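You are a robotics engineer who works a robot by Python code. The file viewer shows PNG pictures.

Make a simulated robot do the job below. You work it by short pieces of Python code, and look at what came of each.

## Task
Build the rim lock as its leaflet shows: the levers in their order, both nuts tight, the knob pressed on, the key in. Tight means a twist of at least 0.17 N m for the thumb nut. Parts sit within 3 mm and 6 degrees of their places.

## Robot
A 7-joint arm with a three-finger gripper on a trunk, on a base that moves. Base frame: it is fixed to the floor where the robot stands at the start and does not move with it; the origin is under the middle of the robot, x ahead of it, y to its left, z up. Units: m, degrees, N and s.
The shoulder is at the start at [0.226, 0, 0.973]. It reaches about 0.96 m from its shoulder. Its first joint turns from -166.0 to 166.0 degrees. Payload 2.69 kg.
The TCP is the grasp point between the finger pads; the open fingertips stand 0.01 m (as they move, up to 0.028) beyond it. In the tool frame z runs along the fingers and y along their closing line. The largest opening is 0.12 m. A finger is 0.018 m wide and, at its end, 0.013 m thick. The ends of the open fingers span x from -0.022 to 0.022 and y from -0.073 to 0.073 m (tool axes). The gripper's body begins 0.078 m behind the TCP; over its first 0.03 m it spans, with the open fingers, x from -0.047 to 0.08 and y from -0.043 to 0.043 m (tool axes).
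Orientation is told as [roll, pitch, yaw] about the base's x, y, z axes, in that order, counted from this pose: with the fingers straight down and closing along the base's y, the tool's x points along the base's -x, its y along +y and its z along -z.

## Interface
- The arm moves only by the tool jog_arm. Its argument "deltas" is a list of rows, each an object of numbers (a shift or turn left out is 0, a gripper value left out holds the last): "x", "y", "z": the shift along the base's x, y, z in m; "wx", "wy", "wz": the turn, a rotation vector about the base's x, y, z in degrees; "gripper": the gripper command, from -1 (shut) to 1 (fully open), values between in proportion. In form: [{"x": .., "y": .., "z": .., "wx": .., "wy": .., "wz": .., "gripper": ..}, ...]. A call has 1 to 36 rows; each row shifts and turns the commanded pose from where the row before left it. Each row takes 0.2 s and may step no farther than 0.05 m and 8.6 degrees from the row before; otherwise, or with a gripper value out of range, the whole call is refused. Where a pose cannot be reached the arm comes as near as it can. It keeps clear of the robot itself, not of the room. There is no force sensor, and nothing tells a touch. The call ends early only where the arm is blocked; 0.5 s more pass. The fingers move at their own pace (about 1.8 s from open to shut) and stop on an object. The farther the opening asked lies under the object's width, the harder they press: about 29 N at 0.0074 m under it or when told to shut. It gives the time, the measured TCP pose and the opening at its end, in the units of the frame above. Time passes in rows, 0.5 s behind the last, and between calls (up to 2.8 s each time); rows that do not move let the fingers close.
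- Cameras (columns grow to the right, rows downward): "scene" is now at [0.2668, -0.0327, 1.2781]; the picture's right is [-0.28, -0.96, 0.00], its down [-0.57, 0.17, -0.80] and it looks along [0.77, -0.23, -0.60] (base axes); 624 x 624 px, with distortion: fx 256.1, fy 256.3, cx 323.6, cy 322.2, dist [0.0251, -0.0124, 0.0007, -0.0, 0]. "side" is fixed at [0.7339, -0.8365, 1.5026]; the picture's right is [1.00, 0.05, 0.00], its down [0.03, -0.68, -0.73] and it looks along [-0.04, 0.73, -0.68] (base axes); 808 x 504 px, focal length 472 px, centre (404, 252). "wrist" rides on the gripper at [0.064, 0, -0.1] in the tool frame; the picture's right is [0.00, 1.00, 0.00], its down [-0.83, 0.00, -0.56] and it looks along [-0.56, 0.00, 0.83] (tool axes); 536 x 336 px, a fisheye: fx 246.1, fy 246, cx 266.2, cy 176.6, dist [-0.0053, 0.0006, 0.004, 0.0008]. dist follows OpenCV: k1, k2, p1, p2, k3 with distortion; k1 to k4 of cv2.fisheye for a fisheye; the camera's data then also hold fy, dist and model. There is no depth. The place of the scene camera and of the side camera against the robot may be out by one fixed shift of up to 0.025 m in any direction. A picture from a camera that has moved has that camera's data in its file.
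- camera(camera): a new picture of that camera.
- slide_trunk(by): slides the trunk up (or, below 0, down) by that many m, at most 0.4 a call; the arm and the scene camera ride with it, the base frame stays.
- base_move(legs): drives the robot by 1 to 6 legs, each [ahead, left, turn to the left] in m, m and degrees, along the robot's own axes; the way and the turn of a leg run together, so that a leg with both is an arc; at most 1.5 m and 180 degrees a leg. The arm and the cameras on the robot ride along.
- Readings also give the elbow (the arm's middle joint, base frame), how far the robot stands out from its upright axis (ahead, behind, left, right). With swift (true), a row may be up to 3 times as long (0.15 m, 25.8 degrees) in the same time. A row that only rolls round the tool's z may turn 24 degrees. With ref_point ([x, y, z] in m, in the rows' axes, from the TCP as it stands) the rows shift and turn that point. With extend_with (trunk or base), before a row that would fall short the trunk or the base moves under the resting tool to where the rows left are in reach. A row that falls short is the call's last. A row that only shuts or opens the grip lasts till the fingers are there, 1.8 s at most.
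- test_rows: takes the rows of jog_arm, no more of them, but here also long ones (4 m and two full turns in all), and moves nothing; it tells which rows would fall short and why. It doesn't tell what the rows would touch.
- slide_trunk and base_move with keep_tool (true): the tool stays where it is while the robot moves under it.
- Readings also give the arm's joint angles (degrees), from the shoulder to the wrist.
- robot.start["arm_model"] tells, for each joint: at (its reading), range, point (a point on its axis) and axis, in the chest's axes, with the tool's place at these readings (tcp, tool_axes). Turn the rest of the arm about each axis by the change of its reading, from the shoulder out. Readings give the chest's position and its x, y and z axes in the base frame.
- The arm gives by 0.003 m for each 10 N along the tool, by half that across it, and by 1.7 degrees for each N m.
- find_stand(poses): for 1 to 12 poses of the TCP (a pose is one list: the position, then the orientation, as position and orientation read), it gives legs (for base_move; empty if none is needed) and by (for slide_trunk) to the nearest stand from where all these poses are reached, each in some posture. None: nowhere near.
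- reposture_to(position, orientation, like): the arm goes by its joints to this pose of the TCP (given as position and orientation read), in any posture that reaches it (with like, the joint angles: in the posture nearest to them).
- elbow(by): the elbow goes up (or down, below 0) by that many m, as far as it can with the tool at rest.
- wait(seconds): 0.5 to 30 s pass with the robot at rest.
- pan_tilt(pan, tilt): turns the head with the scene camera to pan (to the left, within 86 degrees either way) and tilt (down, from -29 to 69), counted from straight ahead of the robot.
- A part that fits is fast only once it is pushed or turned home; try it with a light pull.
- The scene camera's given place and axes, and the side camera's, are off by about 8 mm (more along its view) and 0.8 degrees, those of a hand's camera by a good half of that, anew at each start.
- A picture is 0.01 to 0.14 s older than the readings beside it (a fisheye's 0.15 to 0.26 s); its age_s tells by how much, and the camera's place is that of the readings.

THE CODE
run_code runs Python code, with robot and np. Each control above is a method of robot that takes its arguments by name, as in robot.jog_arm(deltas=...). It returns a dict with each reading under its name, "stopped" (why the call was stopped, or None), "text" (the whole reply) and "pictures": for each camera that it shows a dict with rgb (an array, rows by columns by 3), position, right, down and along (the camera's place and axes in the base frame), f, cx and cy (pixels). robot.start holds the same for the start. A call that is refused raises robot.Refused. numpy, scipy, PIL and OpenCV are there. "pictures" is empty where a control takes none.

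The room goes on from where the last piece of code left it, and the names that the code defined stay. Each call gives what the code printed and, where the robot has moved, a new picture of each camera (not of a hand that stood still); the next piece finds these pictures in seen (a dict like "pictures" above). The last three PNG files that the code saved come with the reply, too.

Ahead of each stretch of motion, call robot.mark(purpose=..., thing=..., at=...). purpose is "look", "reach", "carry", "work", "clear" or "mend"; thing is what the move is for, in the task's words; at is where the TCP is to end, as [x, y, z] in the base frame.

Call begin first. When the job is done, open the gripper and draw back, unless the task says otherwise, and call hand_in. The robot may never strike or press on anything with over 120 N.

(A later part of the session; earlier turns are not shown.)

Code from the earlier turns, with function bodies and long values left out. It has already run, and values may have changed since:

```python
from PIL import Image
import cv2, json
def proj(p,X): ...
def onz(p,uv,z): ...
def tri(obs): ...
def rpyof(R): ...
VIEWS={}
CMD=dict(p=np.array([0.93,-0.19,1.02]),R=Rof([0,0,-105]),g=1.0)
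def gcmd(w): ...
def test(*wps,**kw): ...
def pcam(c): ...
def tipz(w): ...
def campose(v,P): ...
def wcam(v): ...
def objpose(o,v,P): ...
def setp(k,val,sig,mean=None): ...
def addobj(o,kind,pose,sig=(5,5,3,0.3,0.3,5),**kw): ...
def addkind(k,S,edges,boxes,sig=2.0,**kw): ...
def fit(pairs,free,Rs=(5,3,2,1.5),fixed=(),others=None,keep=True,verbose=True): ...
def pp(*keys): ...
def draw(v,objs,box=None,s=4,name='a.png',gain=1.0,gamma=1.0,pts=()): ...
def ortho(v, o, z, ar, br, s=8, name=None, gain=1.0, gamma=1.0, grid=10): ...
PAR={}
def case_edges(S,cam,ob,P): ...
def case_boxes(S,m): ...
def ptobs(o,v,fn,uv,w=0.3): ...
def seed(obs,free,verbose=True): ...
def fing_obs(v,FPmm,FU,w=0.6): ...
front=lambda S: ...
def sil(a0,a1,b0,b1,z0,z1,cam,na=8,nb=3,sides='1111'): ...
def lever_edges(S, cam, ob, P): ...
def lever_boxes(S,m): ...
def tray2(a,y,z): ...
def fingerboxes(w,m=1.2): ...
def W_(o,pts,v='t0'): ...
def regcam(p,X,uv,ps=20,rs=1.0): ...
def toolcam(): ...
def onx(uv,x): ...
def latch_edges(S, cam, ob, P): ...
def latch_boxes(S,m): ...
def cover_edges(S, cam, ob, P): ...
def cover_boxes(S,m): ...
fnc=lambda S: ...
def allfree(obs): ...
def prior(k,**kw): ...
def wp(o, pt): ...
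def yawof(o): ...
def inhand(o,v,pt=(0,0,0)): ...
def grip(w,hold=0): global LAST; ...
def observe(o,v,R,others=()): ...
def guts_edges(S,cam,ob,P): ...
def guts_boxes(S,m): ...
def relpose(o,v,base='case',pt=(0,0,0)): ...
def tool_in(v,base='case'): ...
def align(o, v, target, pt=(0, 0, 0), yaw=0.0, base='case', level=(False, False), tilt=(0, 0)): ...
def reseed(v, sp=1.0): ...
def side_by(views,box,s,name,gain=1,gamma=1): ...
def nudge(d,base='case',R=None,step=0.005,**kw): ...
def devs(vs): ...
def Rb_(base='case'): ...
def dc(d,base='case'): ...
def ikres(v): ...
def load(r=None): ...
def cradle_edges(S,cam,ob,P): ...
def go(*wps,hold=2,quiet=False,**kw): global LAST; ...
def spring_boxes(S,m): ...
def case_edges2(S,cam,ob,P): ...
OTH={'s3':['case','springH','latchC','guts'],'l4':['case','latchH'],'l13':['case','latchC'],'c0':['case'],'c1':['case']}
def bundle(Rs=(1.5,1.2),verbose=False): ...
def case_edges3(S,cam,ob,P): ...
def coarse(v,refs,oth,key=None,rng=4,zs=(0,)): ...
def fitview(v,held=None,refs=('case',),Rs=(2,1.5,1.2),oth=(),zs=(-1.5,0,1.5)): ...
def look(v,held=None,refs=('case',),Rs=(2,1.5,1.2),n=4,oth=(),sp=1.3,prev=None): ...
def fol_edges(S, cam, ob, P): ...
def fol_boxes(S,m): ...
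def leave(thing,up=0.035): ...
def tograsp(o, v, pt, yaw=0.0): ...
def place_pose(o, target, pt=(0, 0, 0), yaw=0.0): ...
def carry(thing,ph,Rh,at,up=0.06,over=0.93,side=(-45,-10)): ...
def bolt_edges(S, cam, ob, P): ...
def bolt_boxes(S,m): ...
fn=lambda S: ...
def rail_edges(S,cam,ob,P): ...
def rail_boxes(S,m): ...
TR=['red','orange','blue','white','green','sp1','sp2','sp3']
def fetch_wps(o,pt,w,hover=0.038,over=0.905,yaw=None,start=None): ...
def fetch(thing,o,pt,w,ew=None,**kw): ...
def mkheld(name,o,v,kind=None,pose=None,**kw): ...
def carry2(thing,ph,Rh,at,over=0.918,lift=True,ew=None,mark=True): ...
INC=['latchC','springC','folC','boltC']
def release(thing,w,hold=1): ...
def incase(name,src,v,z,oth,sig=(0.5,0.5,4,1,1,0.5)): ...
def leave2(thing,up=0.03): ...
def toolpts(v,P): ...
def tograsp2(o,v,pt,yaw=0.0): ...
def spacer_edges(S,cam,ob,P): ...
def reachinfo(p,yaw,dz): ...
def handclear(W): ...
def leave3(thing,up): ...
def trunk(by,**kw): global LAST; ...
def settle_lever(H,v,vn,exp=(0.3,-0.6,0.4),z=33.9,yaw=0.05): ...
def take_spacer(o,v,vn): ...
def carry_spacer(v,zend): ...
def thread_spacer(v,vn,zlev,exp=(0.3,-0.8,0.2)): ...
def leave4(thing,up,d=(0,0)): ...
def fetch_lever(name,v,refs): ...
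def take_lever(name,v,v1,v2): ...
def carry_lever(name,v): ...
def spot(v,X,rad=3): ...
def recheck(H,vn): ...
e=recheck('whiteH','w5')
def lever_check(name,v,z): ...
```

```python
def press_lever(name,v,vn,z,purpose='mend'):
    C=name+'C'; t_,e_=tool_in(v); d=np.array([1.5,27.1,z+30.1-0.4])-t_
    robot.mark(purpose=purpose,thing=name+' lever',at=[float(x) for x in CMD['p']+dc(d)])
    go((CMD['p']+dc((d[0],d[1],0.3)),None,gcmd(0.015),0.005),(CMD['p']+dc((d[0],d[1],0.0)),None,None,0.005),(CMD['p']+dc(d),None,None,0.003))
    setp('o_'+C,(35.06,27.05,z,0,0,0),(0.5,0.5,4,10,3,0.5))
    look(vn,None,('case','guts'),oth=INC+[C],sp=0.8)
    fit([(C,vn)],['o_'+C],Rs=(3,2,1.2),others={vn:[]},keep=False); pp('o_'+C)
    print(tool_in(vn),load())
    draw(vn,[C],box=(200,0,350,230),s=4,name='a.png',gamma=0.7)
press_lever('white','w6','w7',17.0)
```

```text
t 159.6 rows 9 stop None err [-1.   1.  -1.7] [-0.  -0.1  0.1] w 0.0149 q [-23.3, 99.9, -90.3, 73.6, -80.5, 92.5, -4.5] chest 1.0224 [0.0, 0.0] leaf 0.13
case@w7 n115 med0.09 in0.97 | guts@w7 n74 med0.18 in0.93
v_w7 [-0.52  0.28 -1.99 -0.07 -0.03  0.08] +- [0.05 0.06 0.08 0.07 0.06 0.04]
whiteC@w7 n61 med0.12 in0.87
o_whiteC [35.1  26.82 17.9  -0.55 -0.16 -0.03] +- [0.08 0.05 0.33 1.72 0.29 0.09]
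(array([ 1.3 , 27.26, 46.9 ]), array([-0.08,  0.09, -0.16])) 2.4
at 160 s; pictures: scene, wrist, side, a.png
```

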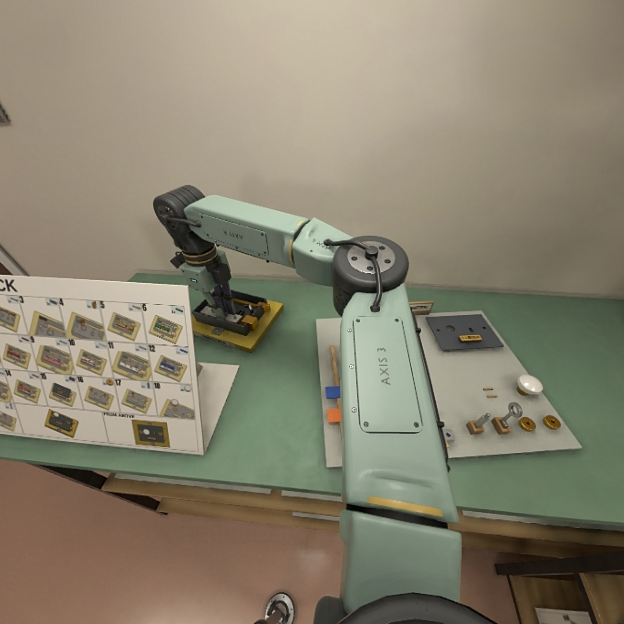

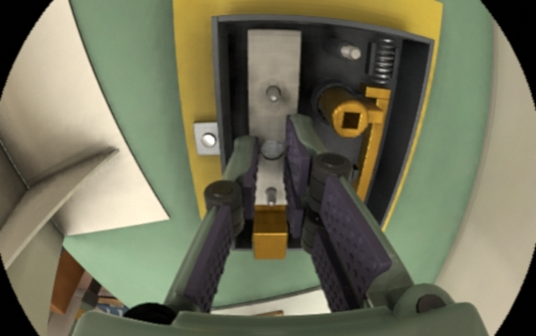

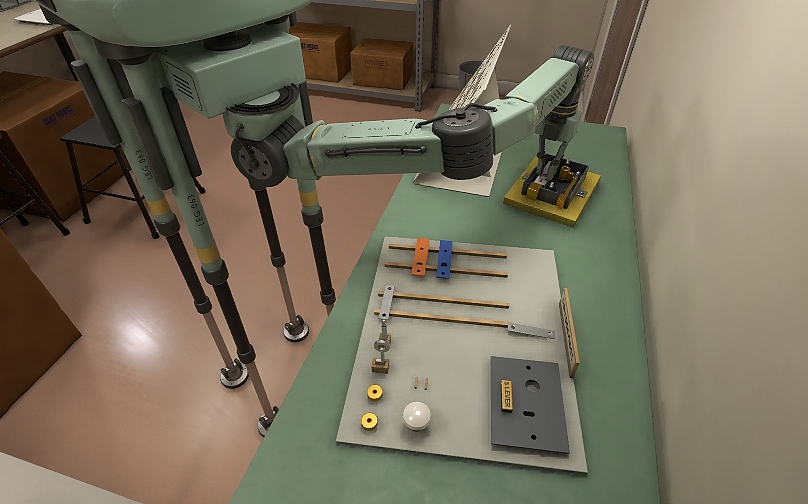

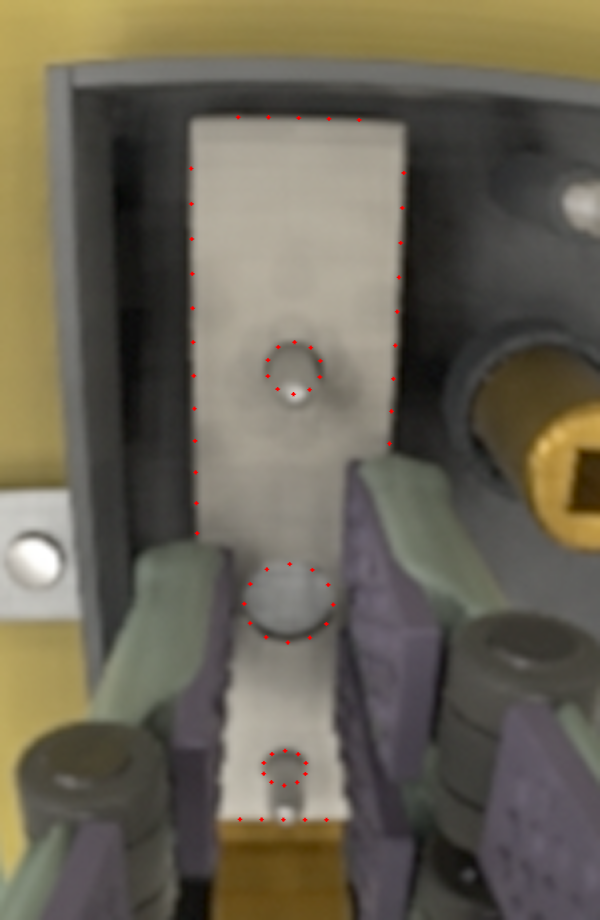

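```python
setp('o_whiteC',(35.1,26.85,16.8,0,0,0),(0.3,0.3,0.5,0.2,0.2,0.3)); INC.append('whiteC')
def sheet(views,X,half,s,name,cols=4,gamma=0.8):
    ims=[]
    for v in views:
        p=wcam(v); uv=proj(p,np.array(X)/1000)[0]; x0,y0=int(uv[0]-half),int(uv[1]-half)
        im=np.array(Image.fromarray(VIEWS[v]['rgb'].astype(np.uint8)).crop((x0,y0,x0+2*half,y0+2*half)))
        im=cv2.resize(im,None,fx=s,fy=s,interpolation=cv2.INTER_CUBIC); im=(255*(im/255.)**gamma).astype(np.uint8).copy()
        cv2.putText(im,'%s %d,%d'%(v,x0,y0),(3,14),cv2.FONT_HERSHEY_SIMPLEX,0.5,(255,0,0),1); ims.append(im)
    while len(ims)%cols: ims.append(np.zeros_like(ims[0]))
    Image.fromarray(np.vstack([np.hstack(ims[i:i+cols]) for i in range(0,len(ims),cols)])).save(name)
sheet(['s0','s1','f0','f1','l1','l2','g0','p0'],(693,-370,850),75,2.4,'a.png')
```

```text
at 160 s; pictures: a.png
```

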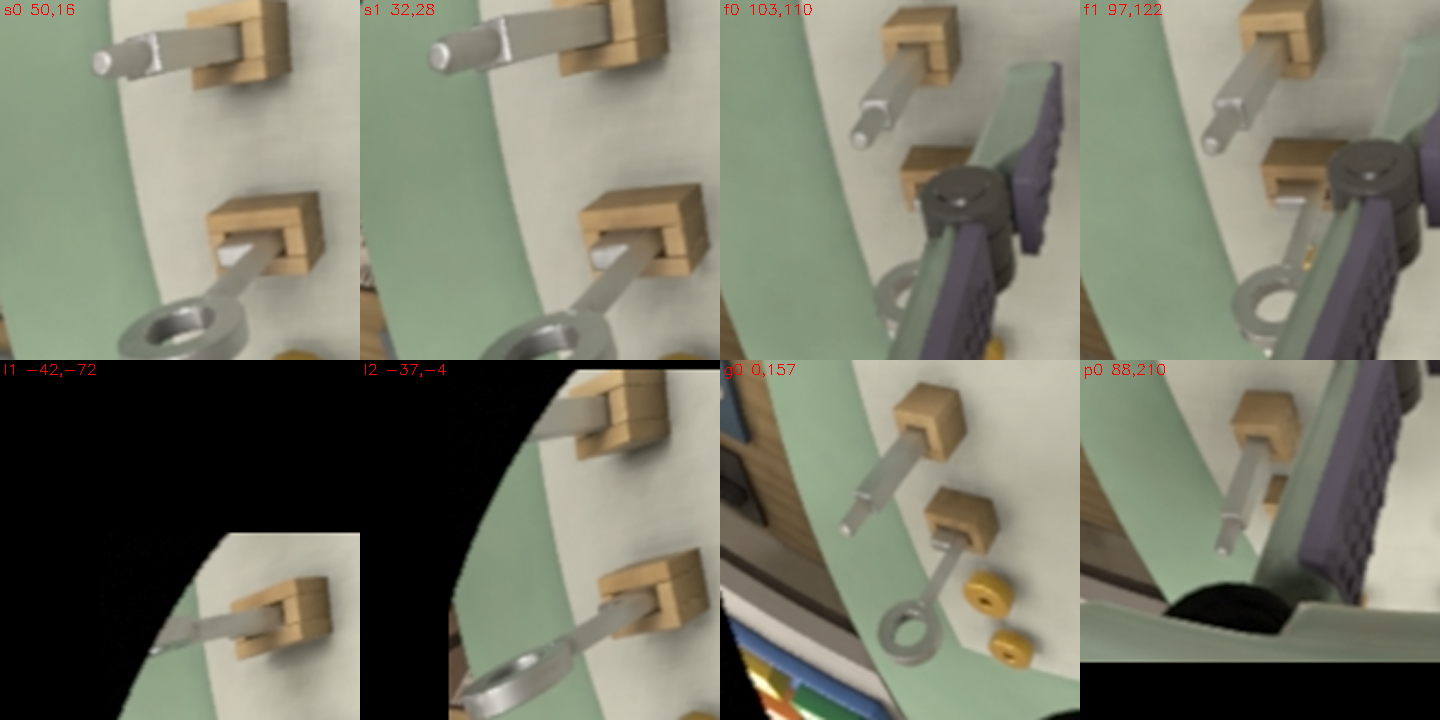

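```python
def sh(x0,y0,s,ox,oy): return lambda x,y:np.array([x0+(x-ox+0.5)/s-0.5,y0+(y-oy+0.5)/s-0.5])
G={'s0':sh(50,16,2.4,0,0),'s1':sh(32,28,2.4,360,0),'f0':sh(103,110,2.4,720,0),'f1':sh(97,122,2.4,1080,0),'g0':sh(0,157,2.4,720,360),'p0':sh(88,210,2.4,1080,360),'l2':sh(-37,-4,2.4,360,360)}
tip={'s0':(102,63),'s1':(440,58),'f0':(860,141),'f1':(1211,146),'g0':(845,531),'p0':(1223,550)}
X,e=tri([(wcam(v),G[v](*q)) for v,q in tip.items()]); SPT=X*1000; print(SPT,np.round(e,1))
bow={'s0':(184,328),'f1':(1275,303),'g0':(910,632)}
X,e=tri([(wcam(v),G[v](*q)) for v,q in bow.items()]); KB=X*1000; print(KB,np.round(e,1))
t,R=objpose('rail','t0',PAR); print(R.T@(SPT-t),R.T@(KB-t))
```

```text
[ 695.0027 -344.3891  869.892 ] [1.1 0.4 0.4 0.5 1.1 1.1]
[ 697.0606 -392.5421  870.7201] [2.1 2.  0.8]
[-120.11     90.4517   55.2132] [-167.9754   84.8049   56.0119]
at 160 s; pictures: none, as the robot has not moved
```

```python
fit([('sp1','q0'),('sp1','p3')],['o_sp1'],Rs=(2,1.2),others=OTH); pp('o_sp1')
sv=dict(CMD); CMD['p']=CMD['p']+[0,0,0.036]
W,p=fetch_wps('sp1',(-32.5,0,0),0.092,hover=0.034,over=0.895,yaw=yawof('sp1')-90); print(handclear(W)); CMD.update(sv)
t=test((CMD['p']+[0,0,0.036],None,None,0.02),*W,(p+[0,0,0.019],None,None,0.01))
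if 'every row' in t['text']:
    leave4('white lever',0.036)
    fetch('spacer','sp1',(-32.5,0,0),0.092,hover=0.034,over=0.895,yaw=yawof('sp1')-90)
    look('u0',None,('rail','sp1','orange'),oth=TR,sp=1.5)
    fit([('sp1','u0')],['o_sp1'],Rs=(2,1.2),others=OTH); pp('o_sp1')
    print(tool_in('u0','sp1'),tool_in('u0','rail'),load())
    draw('u0',['rail','sp1'],box=(110,0,536,300),s=2.5,name='a.png')
```

```text
sp1@q0 n63 med0.21 in0.86 | sp1@p3 n53 med0.18 in0.77
o_sp1 [ 695.02 -223.7   817.34    0.06   -0.01   85.67] +- [0.24 0.08 0.23 0.19 0.19 0.22]
(array([0.161, 0.126]), 15)
every row is in reach
t 164.2 rows 17 stop None err [-1.4  2.  -0.7] [-0.1  0.2  0.1] w 0.0916 q [71.1, 95.2, -78.6, 142.0, -77.8, 93.1, 35.3] chest 1.021 [0.0, 0.0] leaf 0.373
rail@u0 n100 med0.13 in0.99 | sp1@u0 n64 med0.24 in0.80 | orange@u0 n79 med0.38 in0.76
v_u0 [-0.34  1.3  -1.62  0.11  0.05  0.22] +- [0.12 0.06 0.14 0.06 0.11 0.04]
sp1@u0 n64 med0.13 in0.97
o_sp1 [ 694.37 -223.72  816.32    0.01   -0.02   85.76] +- [0.14 0.07 0.25 0.2  0.2  0.14]
(array([-33.14,  -0.3 ,  34.9 ]), array([  0.08,   0.05, -89.87])) (array([-32.97,  99.77,  36.58]), array([  0.13,   0.11, -89.83])) 2.4
at 164 s; pictures: scene, wrist, side, a.png
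```

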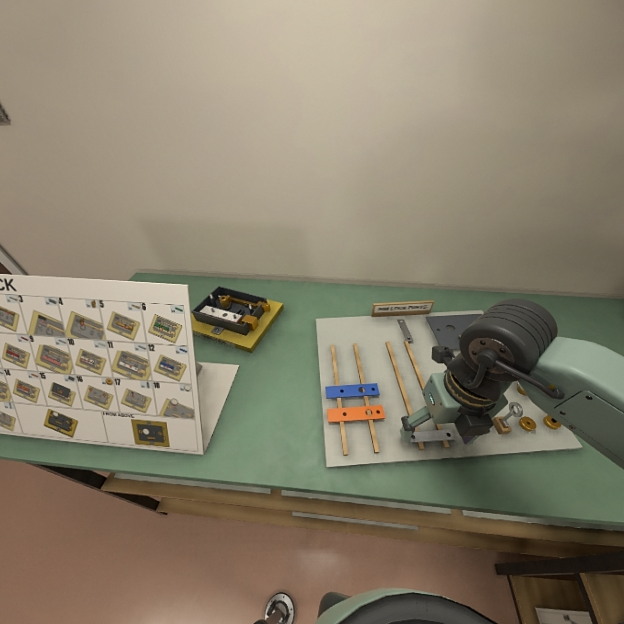

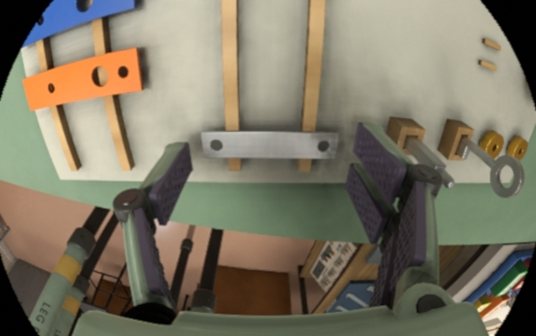

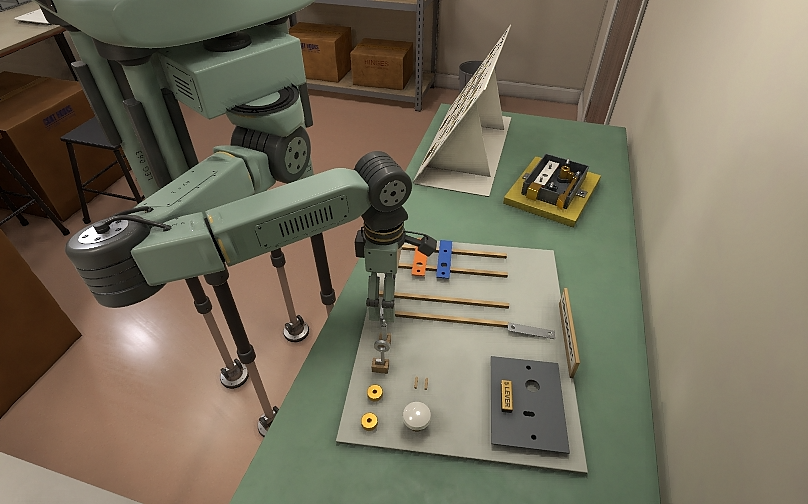

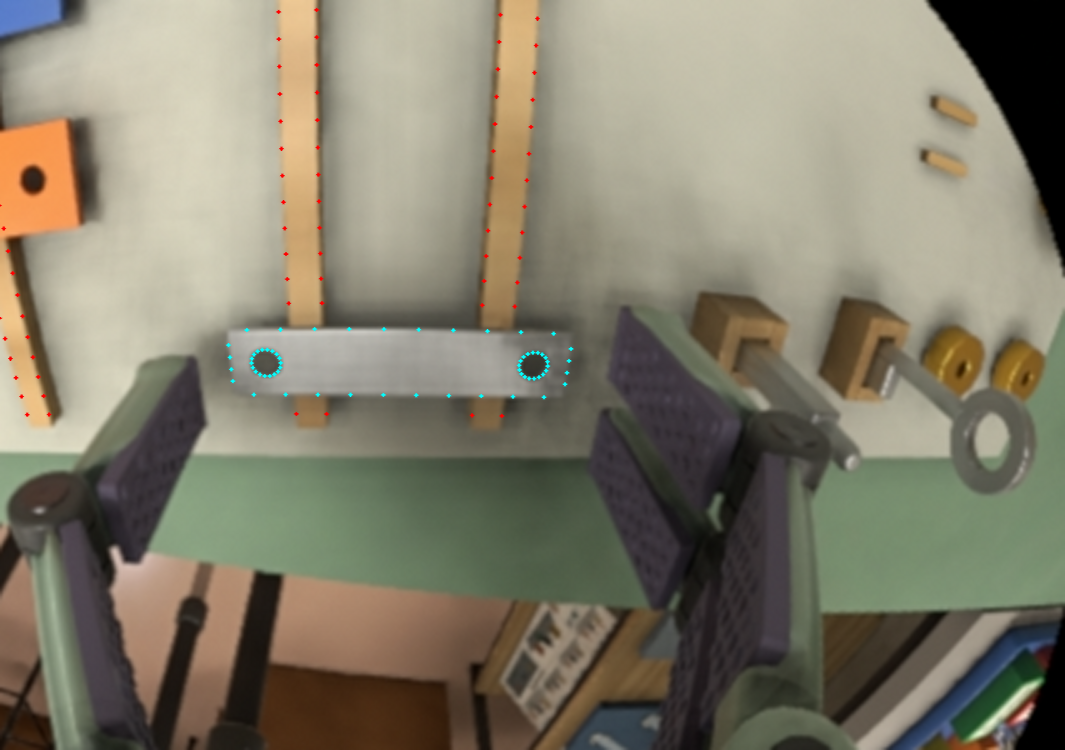

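```python
if take_spacer('sp1','u0','u1'): carry_spacer('u2',24)
```

```text
[ -0.2584   0.6645 -14.6963]
t 166.3 grip 0.0828 None err [ 0.4  3.3 -0.1]
rail@u1 n96 med0.11 in0.97
v_u1 [ 0.2   2.59 -1.62  0.12  0.04  0.37] +- [0.8  0.1  0.16 0.07 0.11 0.07]
spH@u1 n58 med0.15 in0.93
o_spH [ -0.66  32.56 -20.12  -0.05   0.04  90.18] +- [0.25 0.12 0.42 0.61 0.64 0.37]
(array([ -0.55,   0.06, -20.1 ]), array([-0.05,  0.04, 90.18])) 2.4
t 170.0 rows 18 stop None err [-1.5  2.  -1.4] [ 0.  -0.1 -0. ] w 0.0828 q [-23.6, 104.0, -94.3, 72.8, -75.4, 90.1, 84.5] chest 1.0247 [-0.0001, -0.0001] leaf 0.131
case@u2 n148 med0.16 in0.97 | guts@u2 n132 med0.24 in0.83
spH@u2 n58 med0.20 in0.91
o_spH [ -0.73  32.54 -19.94   0.45  -0.01  90.17] +- [0.26 0.14 0.44 0.62 0.61 0.36]
v_u2 [ 0.59 -0.53 -1.55  0.31 -0.2  -0.2 ] +- [0.06 0.07 0.06 0.05 0.06 0.03]
(array([33.81, 25.68, 40.24]), array([ 0.41, -0.33, -0.21])) [-31.19  25.92  39.87] (array([ 1.15, 25.18, 60.  ]), array([  0.32,  -0.04, -90.38])) 4.7
at 170 s; pictures: scene, wrist, side, a.png
```

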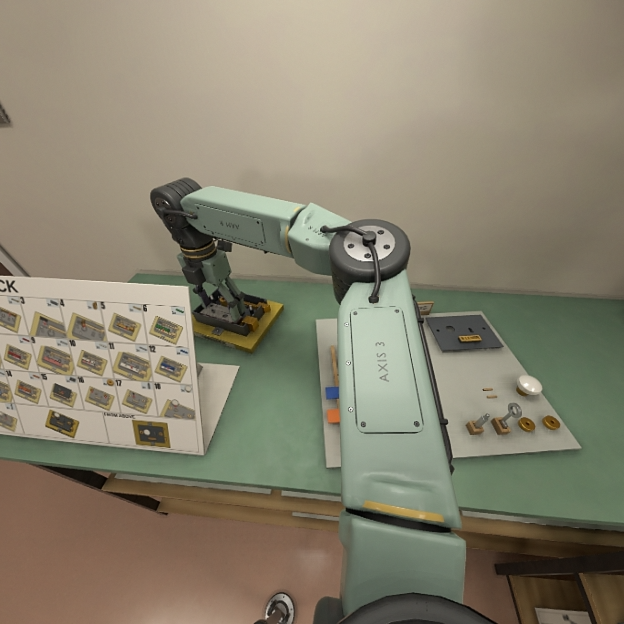

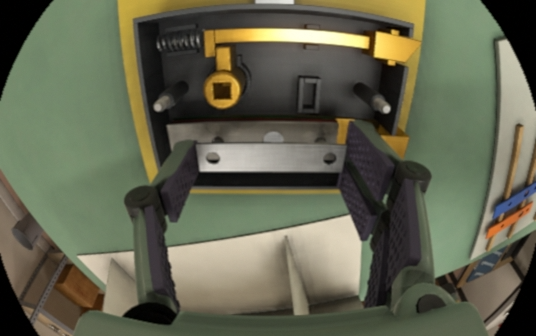

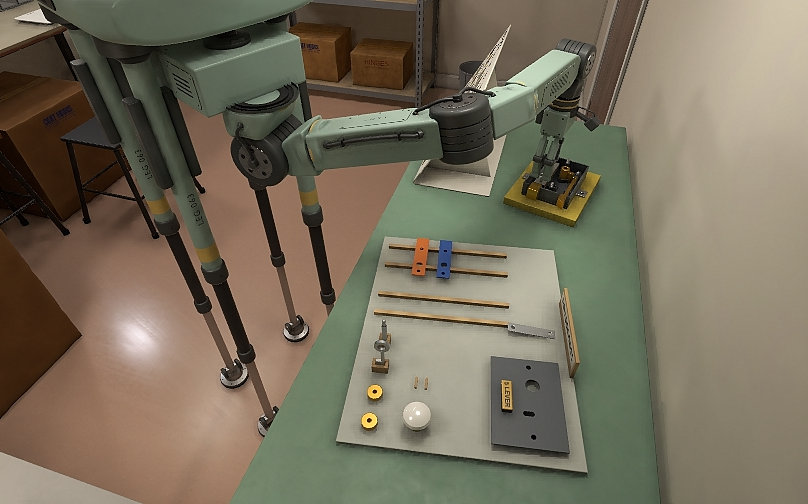

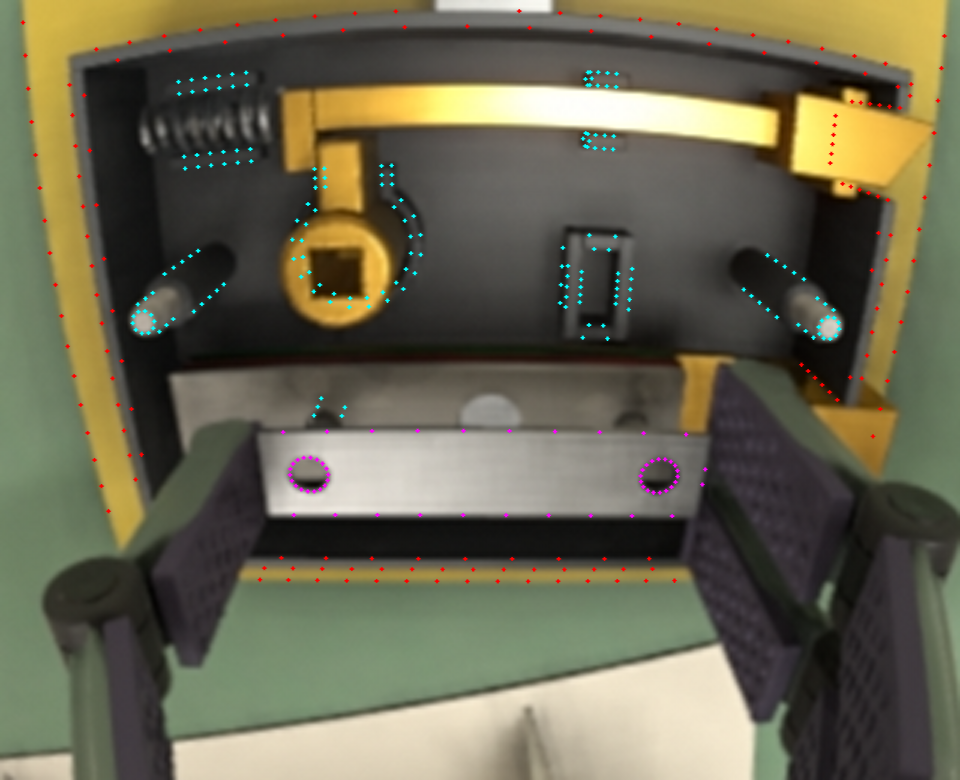

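```python
thread_spacer('u2','u3',16.8,exp=(0.2,0.0,-0.6))
```

```text
23.36 [ -0.6323   1.6947 -16.2829]
t 171.3 rows 6 stop None err [-0.   1.  -3.1] [ 0.2 -0.1 -0.2] w 0.0828 q [-23.6, 102.8, -95.2, 73.6, -76.3, 88.6, 85.1] chest 1.0247 [-0.0001, 0.0] leaf 0.129
case@u3 n120 med0.12 in0.97 | guts@u3 n140 med0.26 in0.83
spH@u3 n56 med0.11 in0.86
o_spH [ -0.89  32.58 -20.21   0.82   0.18  90.21] +- [0.24 0.11 0.43 0.58 0.61 0.34]
v_u3 [ 0.5  -0.89 -2.54  0.35 -0.25 -0.4 ] +- [0.05 0.05 0.06 0.06 0.07 0.03]
(array([34.67, 27.11, 22.74]), array([ 0.75, -0.2 , -0.16])) [-30.33  27.29  22.51] (array([ -0.77,   0.08, -20.11]), array([ 0.82,  0.18, 90.21])) (array([ 1.96, 26.46, 42.73]), array([  0.38,  -0.07, -90.37])) 4.7
at 171 s; pictures: scene, wrist, side, b.png
```

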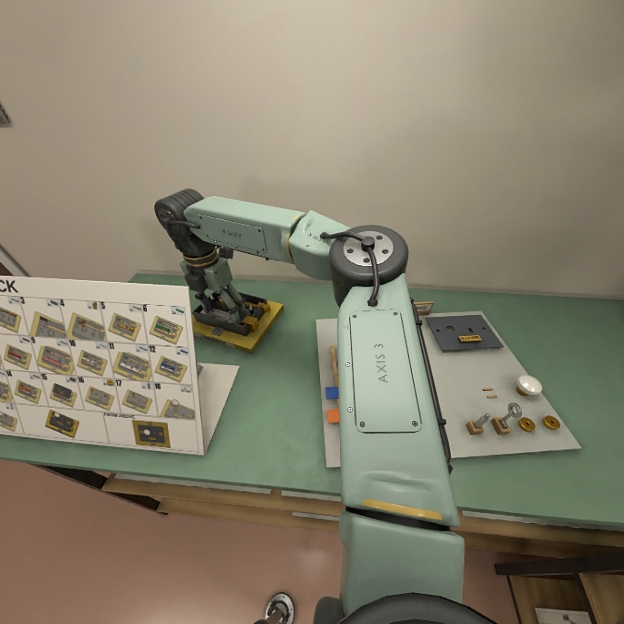

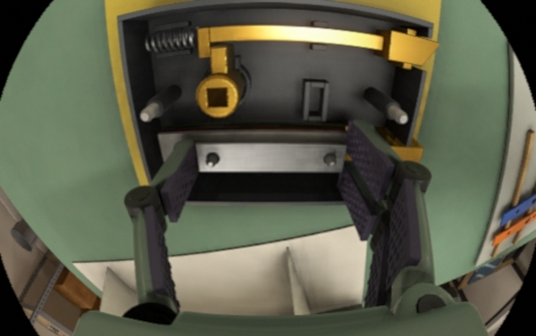

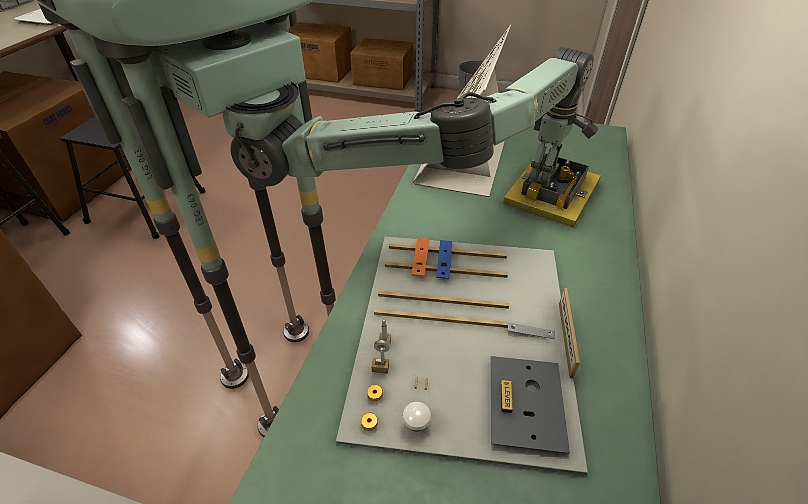

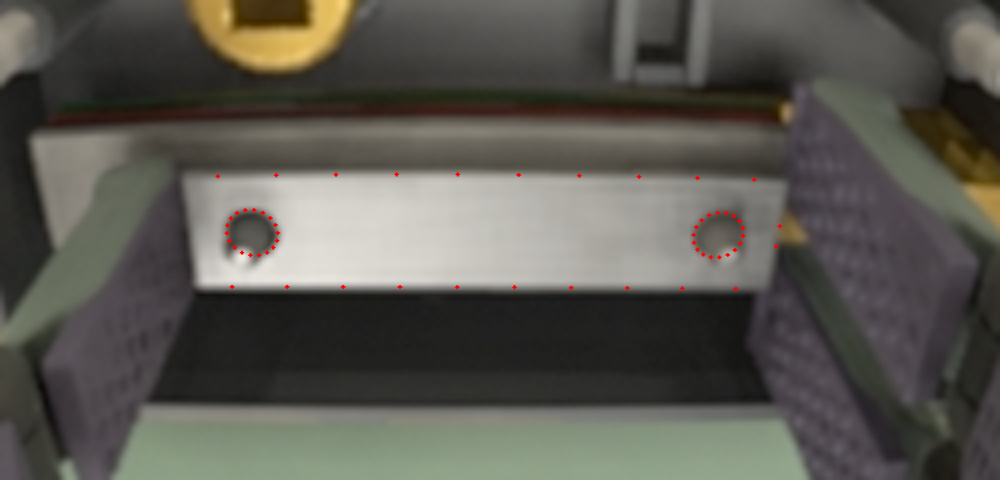

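```python
release('spacer',0.086)
incase('sp1C','spH','u4',18.4,INC,sig=(0.5,0.5,4,5,1,0.5))
draw('u4',['sp1C','whiteC'],box=(150,100,400,220),s=4,name='b.png',gamma=0.7)
x=PAR['o_sp1C']
if abs(x[2]-18.4)<1.2 and abs(x[3])<3 and abs(x[4])<1.3:
    INC.append('sp1C'); t_=tool_in('u4')[0]
    leave4('spacer',0.04,(np.clip(2.3-t_[0],-2,2),np.clip(26.8-t_[1],-2,2)))
    fetch_lever('blue','k0',('rail','orange'))
```

```text
t 171.9 grip 0.0864 None err [-0.   0.9 -3.6]
case@u4 n125 med0.17 in0.97 | guts@u4 n141 med0.24 in0.79
v_u4 [ 0.58 -0.93 -3.52  0.37 -0.24  0.06] +- [0.04 0.05 0.06 0.05 0.06 0.03]
sp1C@u4 n58 med0.20 in0.93
o_sp1C [34.57 27.32 18.67 -0.22  0.35  0.17] +- [0.1  0.2  0.36 0.87 0.51 0.28]
[34.57 27.32 18.67] [-30.43  27.13  19.08] (array([ 1.96, 26.36, 41.75]), array([  0.39,  -0.05, -89.91])) 2.4
(array([0.142, 0.127]), 20)
every row is in reach
t 177.4 rows 22 stop None err [ 0.8  1.9 -1.8] [0.1 0.3 0.2] w 0.0344 q [39.9, 94.2, -79.2, 133.3, -79.3, 95.0, -31.9] chest 1.0198 [0.0, 0.0] leaf 0.265
rail@k0 n159 med0.12 in0.97 | orange@k0 n52 med0.27 in0.75
v_k0 [ 0.14  3.32 -1.77  0.18  0.27  0.17] +- [0.12 0.04 0.17 0.07 0.07 0.03]
blue@k0 n86 med0.13 in0.87
o_blue [ 801.79 -114.66  817.17    0.     -0.03   85.7 ] +- [0.06 0.09 0.21 0.15 0.13 0.09]
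(array([-31.16,   0.  ,  38.34]), array([ 0.28, -0.13, -0.11])) (array([85.78,  1.13, 40.85]), array([ 0.33, -0.19, -0.13])) 2.4
at 177 s; pictures: scene, wrist, side, b.png, a.png
```

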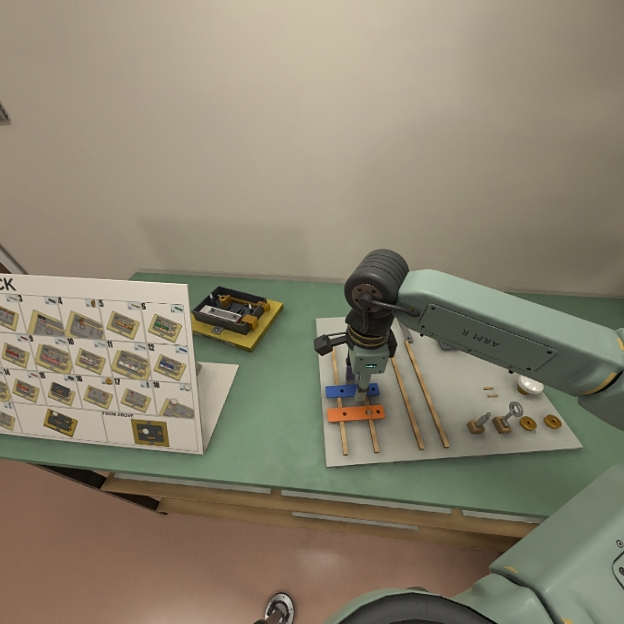

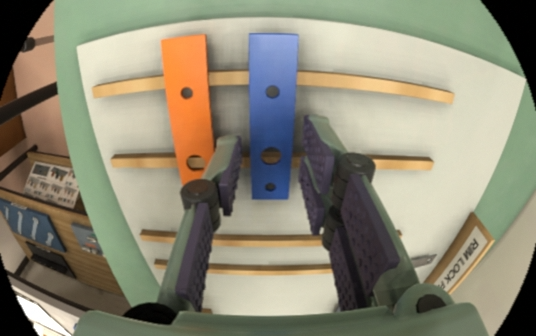

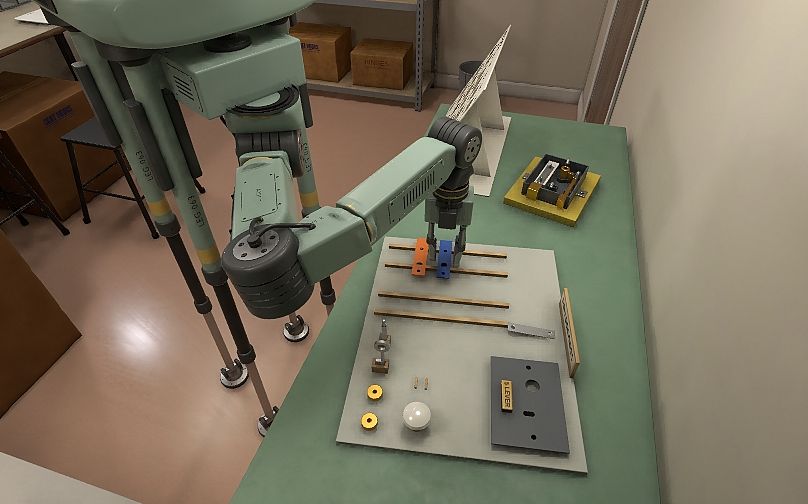

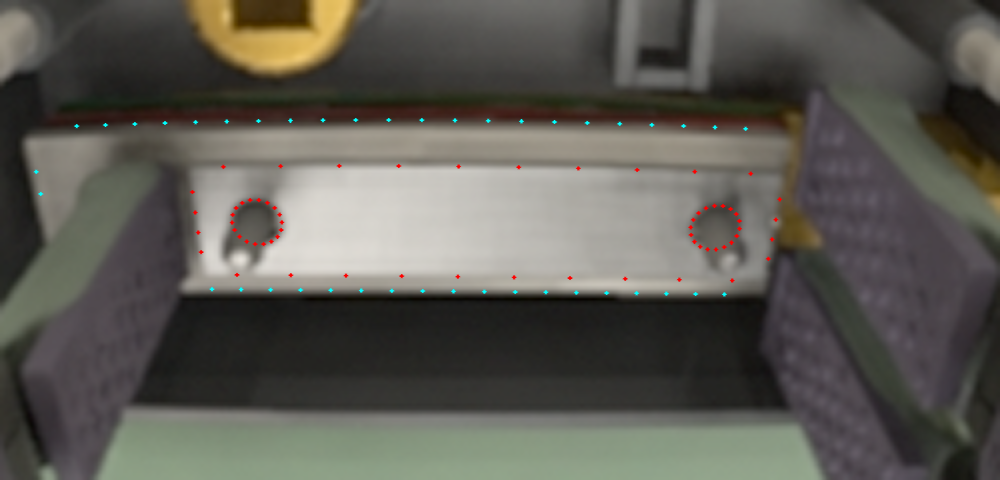

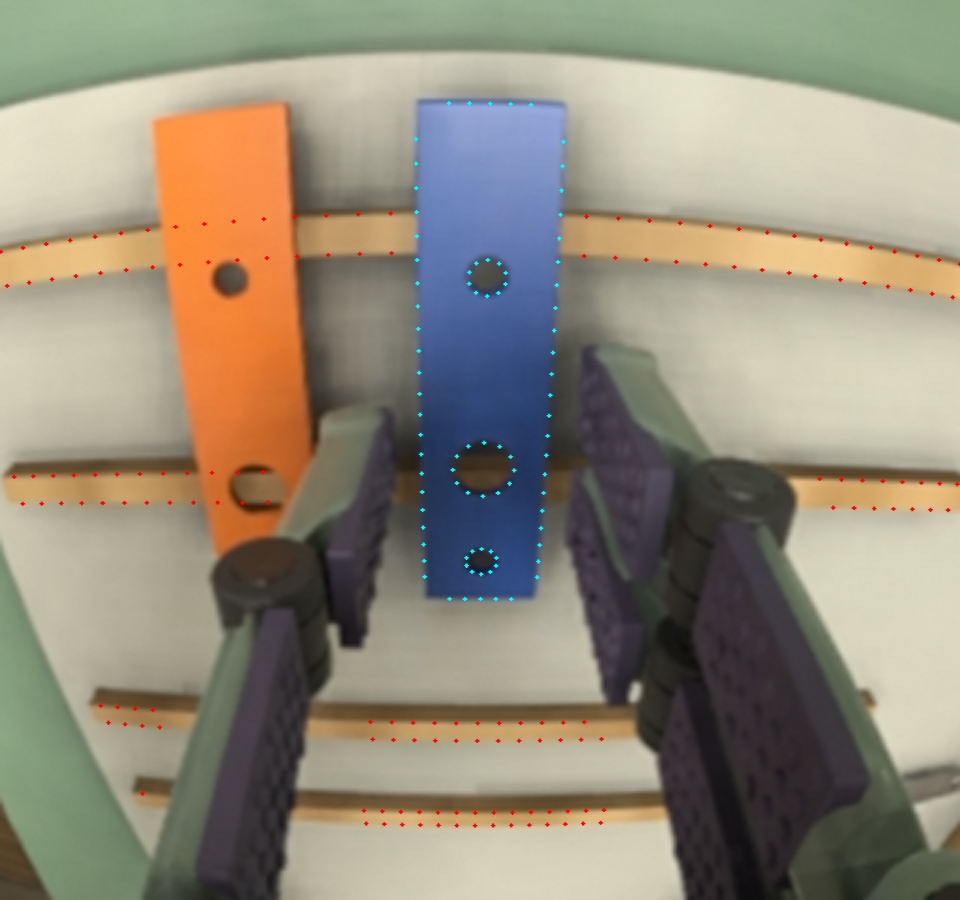

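```python
def carry_wps(ph,Rh,over=0.915,bulge=0.0,lift=0.015,up=0.04):
    p0=CMD['p'].copy(); d=ph-p0; L=np.linalg.norm(d[:2]); y1=rpyof(Rh)[2]; y0=rpyof(CMD['R'])[2]; dy=(y1-y0+180)%360-180
    n=np.array([d[1],-d[0],0])/L
    W=[(p0+[0,0,lift],None,None,0.015)] if lift else []
    p1=p0+d*(0.025/L)+n*bulge*0.3; p1[2]=p0[2]+up; W.append((p1,None,None,0.04))
    p2=p0+d*0.5+n*bulge; p2[2]=over; W.append((p2,y0+dy*0.5,None,0.047))
    p3=p0+d*(1-0.04/L)+n*bulge*0.35; p3[2]=over; W.append((p3,y0+dy*0.95,None,0.047))
    p4=p0+d*(1-0.006/L); p4[2]=(over+ph[2])/2+0.003; W+=[(p4,Rh,None,0.04),(ph,None,None,0.02)]
    return W
def carry_lever(name,v,bulge=0.04):
    H=name+'H'; at,Rh=place_pose(H,(35.06,27.05,33.7)); ph,Rh=place_pose(H,(35.06,27.05,40))
    W=carry_wps(ph,Rh,bulge=bulge); hc=handclear(W); print(hc); assert hc[0].min()>0.115
    robot.mark(purpose='carry',thing=name+' lever',at=[float(x) for x in at]); go(*W)
    look(v,H,('case','guts'),oth=INC)
    print(relpose(H,v),relpose(H,v,pt=(-65,0,0))[0],tool_in(v),load())
    draw(v,['case','guts',H],box=(150,0,410,240),s=3,name='a.png')
PAR['o_blue'][2]=817.65
if take_lever('blue','k0','k1','k2'): carry_lever('blue','k3')
```

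```text
[ -0.1347  -1.8306 -10.9609]
rail@k1 n161 med0.11 in0.98 | blue@k1 n83 med0.22 in0.78
v_k1 [-0.02  3.15 -0.28  0.11  0.3   0.05] +- [0.06 0.04 0.15 0.07 0.07 0.03]
[-33.18   0.14  28.38] 31.37 7.1
t 179.4 grip 0.0261 None err [-0.1  3.1 -1.3]
rail@k2 n158 med0.11 in0.99
v_k2 [-0.79  3.12 -0.33  0.04  0.15  0.05] +- [0.34 0.05 0.19 0.08 0.07 0.03]
blueH@k2 n73 med0.14 in0.89
o_blueH [ 33.38   0.12 -28.85  -0.16   0.12   0.11] +- [0.08 0.06 0.33 0.86 0.27 0.1 ]
(array([83.67,  2.05, 31.32]), array([ 0.2 , -0.06, -0.14])) 7.1
(array([0.138, 0.158]), 13)
t 182.5 rows 15 stop None err [ 0.1  3.6 -1.1] [-0.1  0.   0.3] w 0.0261 q [-23.7, 102.4, -90.3, 72.5, -78.1, 93.5, -5.2] chest 1.0198 [0.0001, 0.0] leaf 0.13
case@k3 n112 med0.11 in0.98 | guts@k3 n58 med0.14 in0.98
blueH@k3 n74 med0.13 in0.89
o_blueH [ 34.25   0.05 -27.39  -0.07   0.13   0.06] +- [0.08 0.05 0.25 0.87 0.23 0.07]
v_k3 [-0.9   2.79 -1.66 -0.04 -0.07  0.18] +- [0.08 0.1  0.1  0.09 0.07 0.05]
(array([36.74, 28.64, 40.19]), array([-0.17,  0.18,  0.14])) [-28.26  28.48  40.4 ] (array([ 2.52, 28.59, 67.61]), array([-0.1 ,  0.05,  0.07])) -0.0
at 183 s; pictures: scene, wrist, side, b.png, a.png
```

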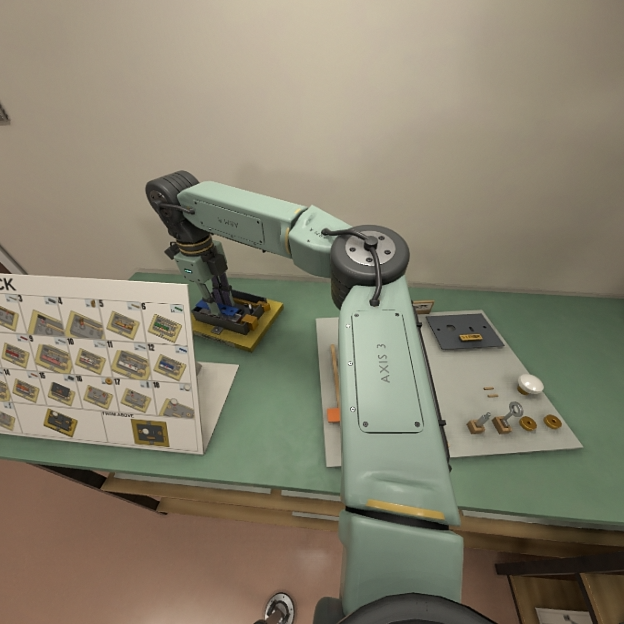

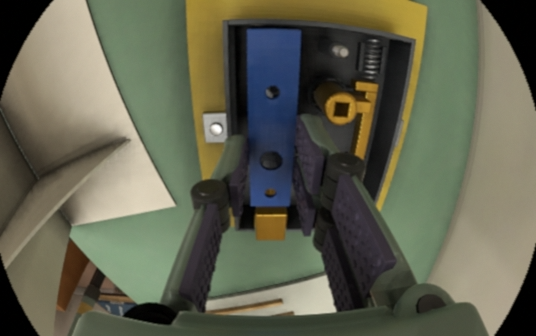

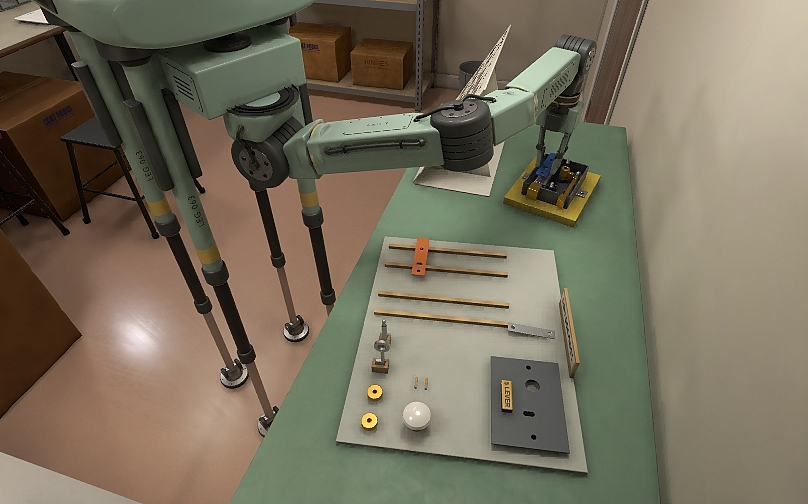

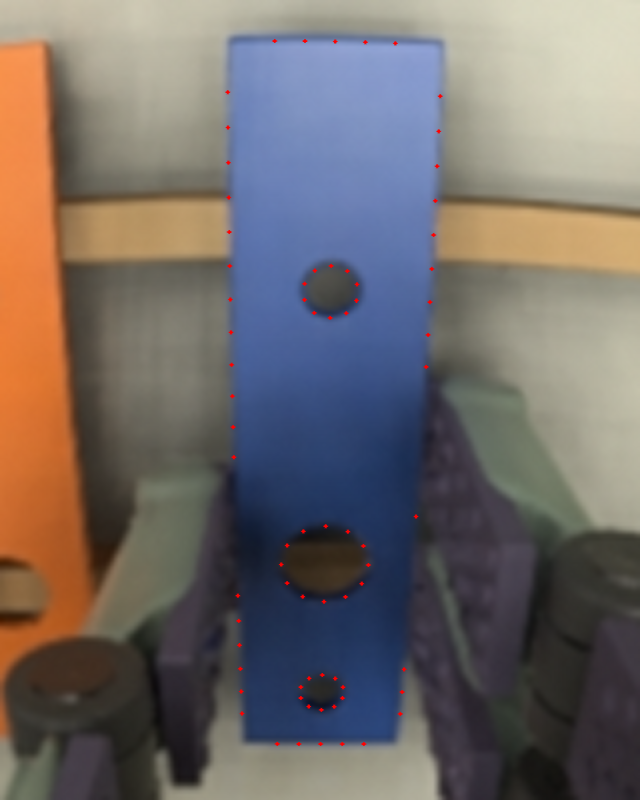

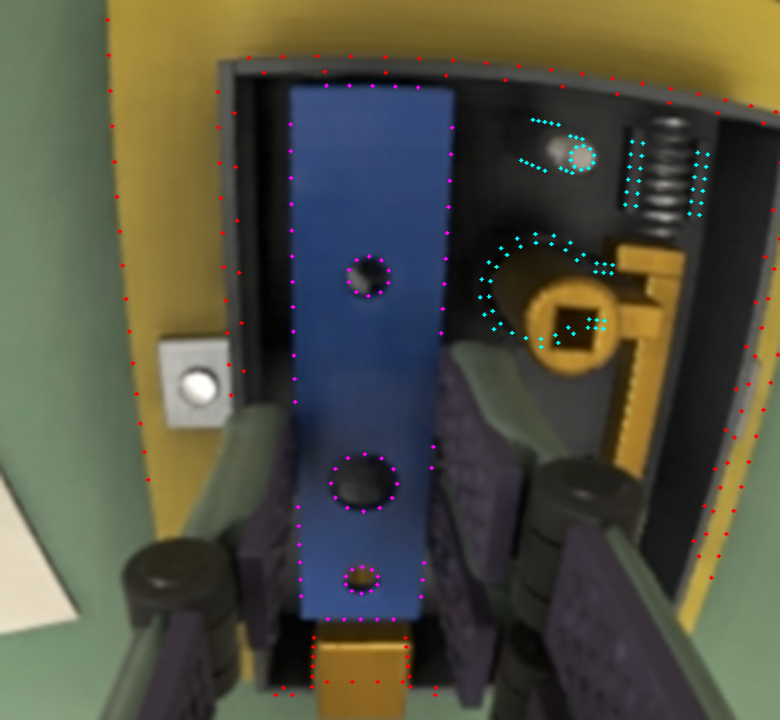

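```python
e=settle_lever('blueH','k3','k4',exp=(0.2,-1.0,0.0),z=33.7); print(e)
```

```text
[ 0.3234 -1.2127 -6.4964]
t 183.4 rows 4 stop None err [ 0.8  2.2 -2.1] [-0. -0.  0.] w 0.0261 q [-23.4, 101.9, -90.6, 72.8, -78.5, 93.0, -4.8] chest 1.0198 [0.0, 0.0] leaf 0.131
case@k4 n112 med0.09 in0.98 | guts@k4 n59 med0.14 in0.97
blueH@k4 n73 med0.17 in0.90
o_blueH [ 33.94   0.05 -27.68  -0.25   0.03   0.03] +- [0.09 0.05 0.26 0.88 0.22 0.08]
v_k4 [-0.34  1.34 -2.5  -0.03 -0.01 -0.18] +- [0.07 0.08 0.08 0.07 0.06 0.05]
[34.52 26.33 32.55] [-30.47  26.72  32.67] (array([ 0.62, 26.53, 60.28]), array([-0.04,  0.07, -0.37])) 2.4
0.9486832980505142
at 183 s; pictures: scene, wrist, side, b.png
```

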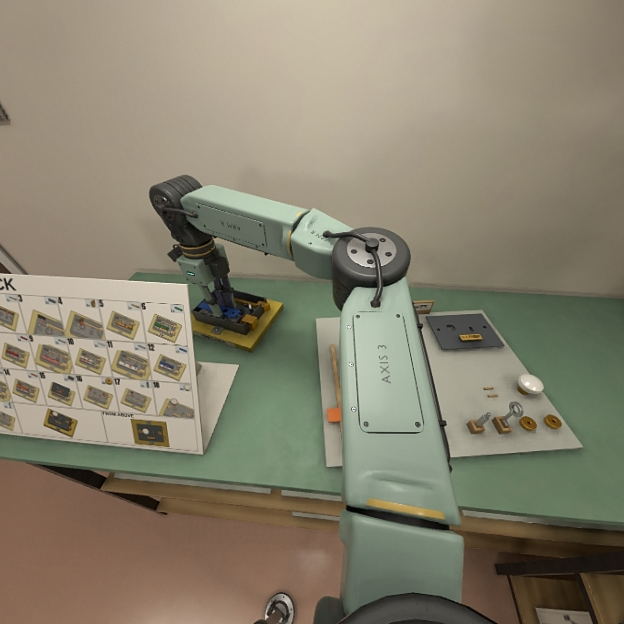

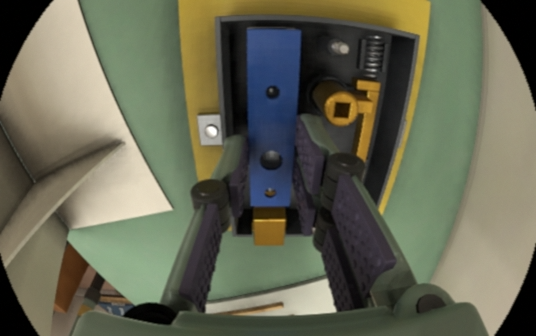

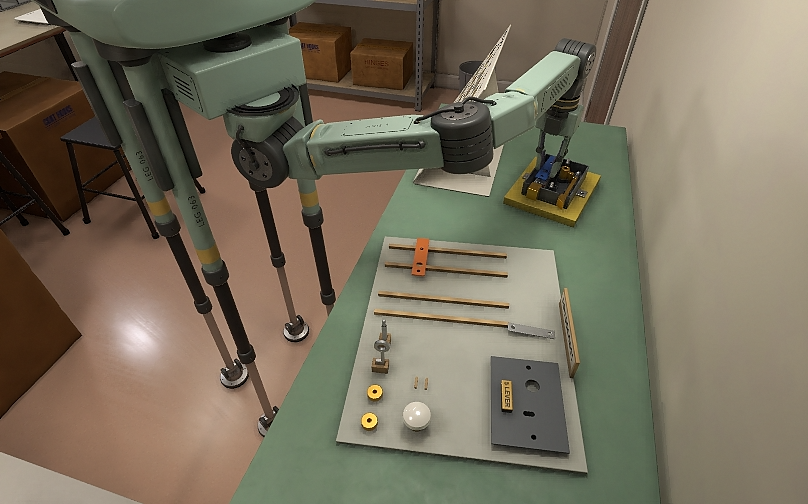

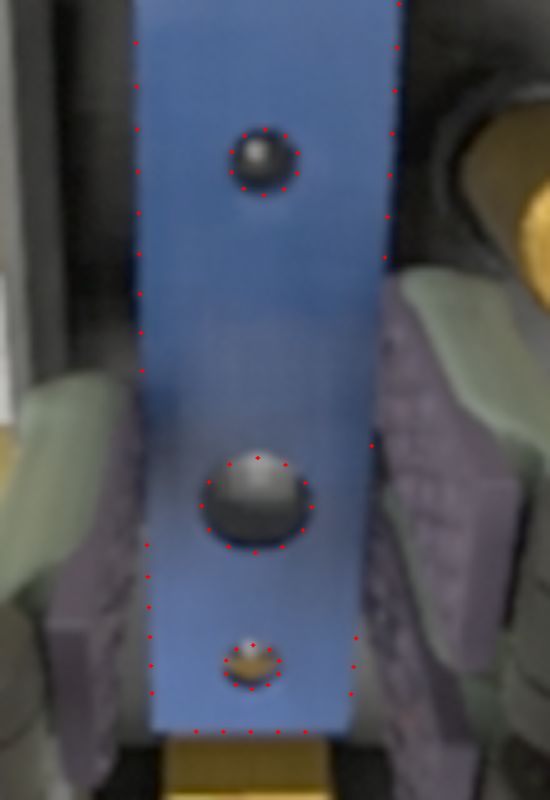

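```python
release('blue lever',0.0296)
lever_check('blue','k5',21.4)
```

```text
t 184.3 grip 0.0298 None err [ 0.8  2.2 -2. ]
case@k5 n111 med0.08 in0.99 | guts@k5 n70 med0.16 in0.96
v_k5 [-0.31  1.5  -2.19 -0.03 -0.03 -0.18] +- [0.07 0.08 0.08 0.07 0.06 0.05]
blueC@k5 n85 med0.17 in0.87
o_blueC [35.6  27.51 23.22  0.18  0.58  0.2 ] +- [0.08 0.05 0.34 0.91 0.31 0.09]
[35.6  27.51 23.22] [-29.39  27.28  23.88] (array([ 0.78, 26.58, 60.59]), array([-0.06,  0.06, -0.37])) 2.4
blueC@k5 n85 med0.19 in0.88
o_blueC [35.61 27.51 23.14 -0.12  0.66  0.22] +- [0.08 0.06 0.35 2.2  0.32 0.09]
blueC@k5 n85 med0.16 in0.89
o_blueC [35.62 27.45 23.37  3.02  0.52  0.17] +- [0.09 0.06 0.4  1.88 0.36 0.09]
blueC@k5 n85 med0.15 in0.87
o_blueC [35.61 27.47 23.23  1.82  0.63  0.18] +- [0.08 0.06 0.37 1.96 0.34 0.09]
at 184 s; pictures: scene, wrist, side, a.png
```

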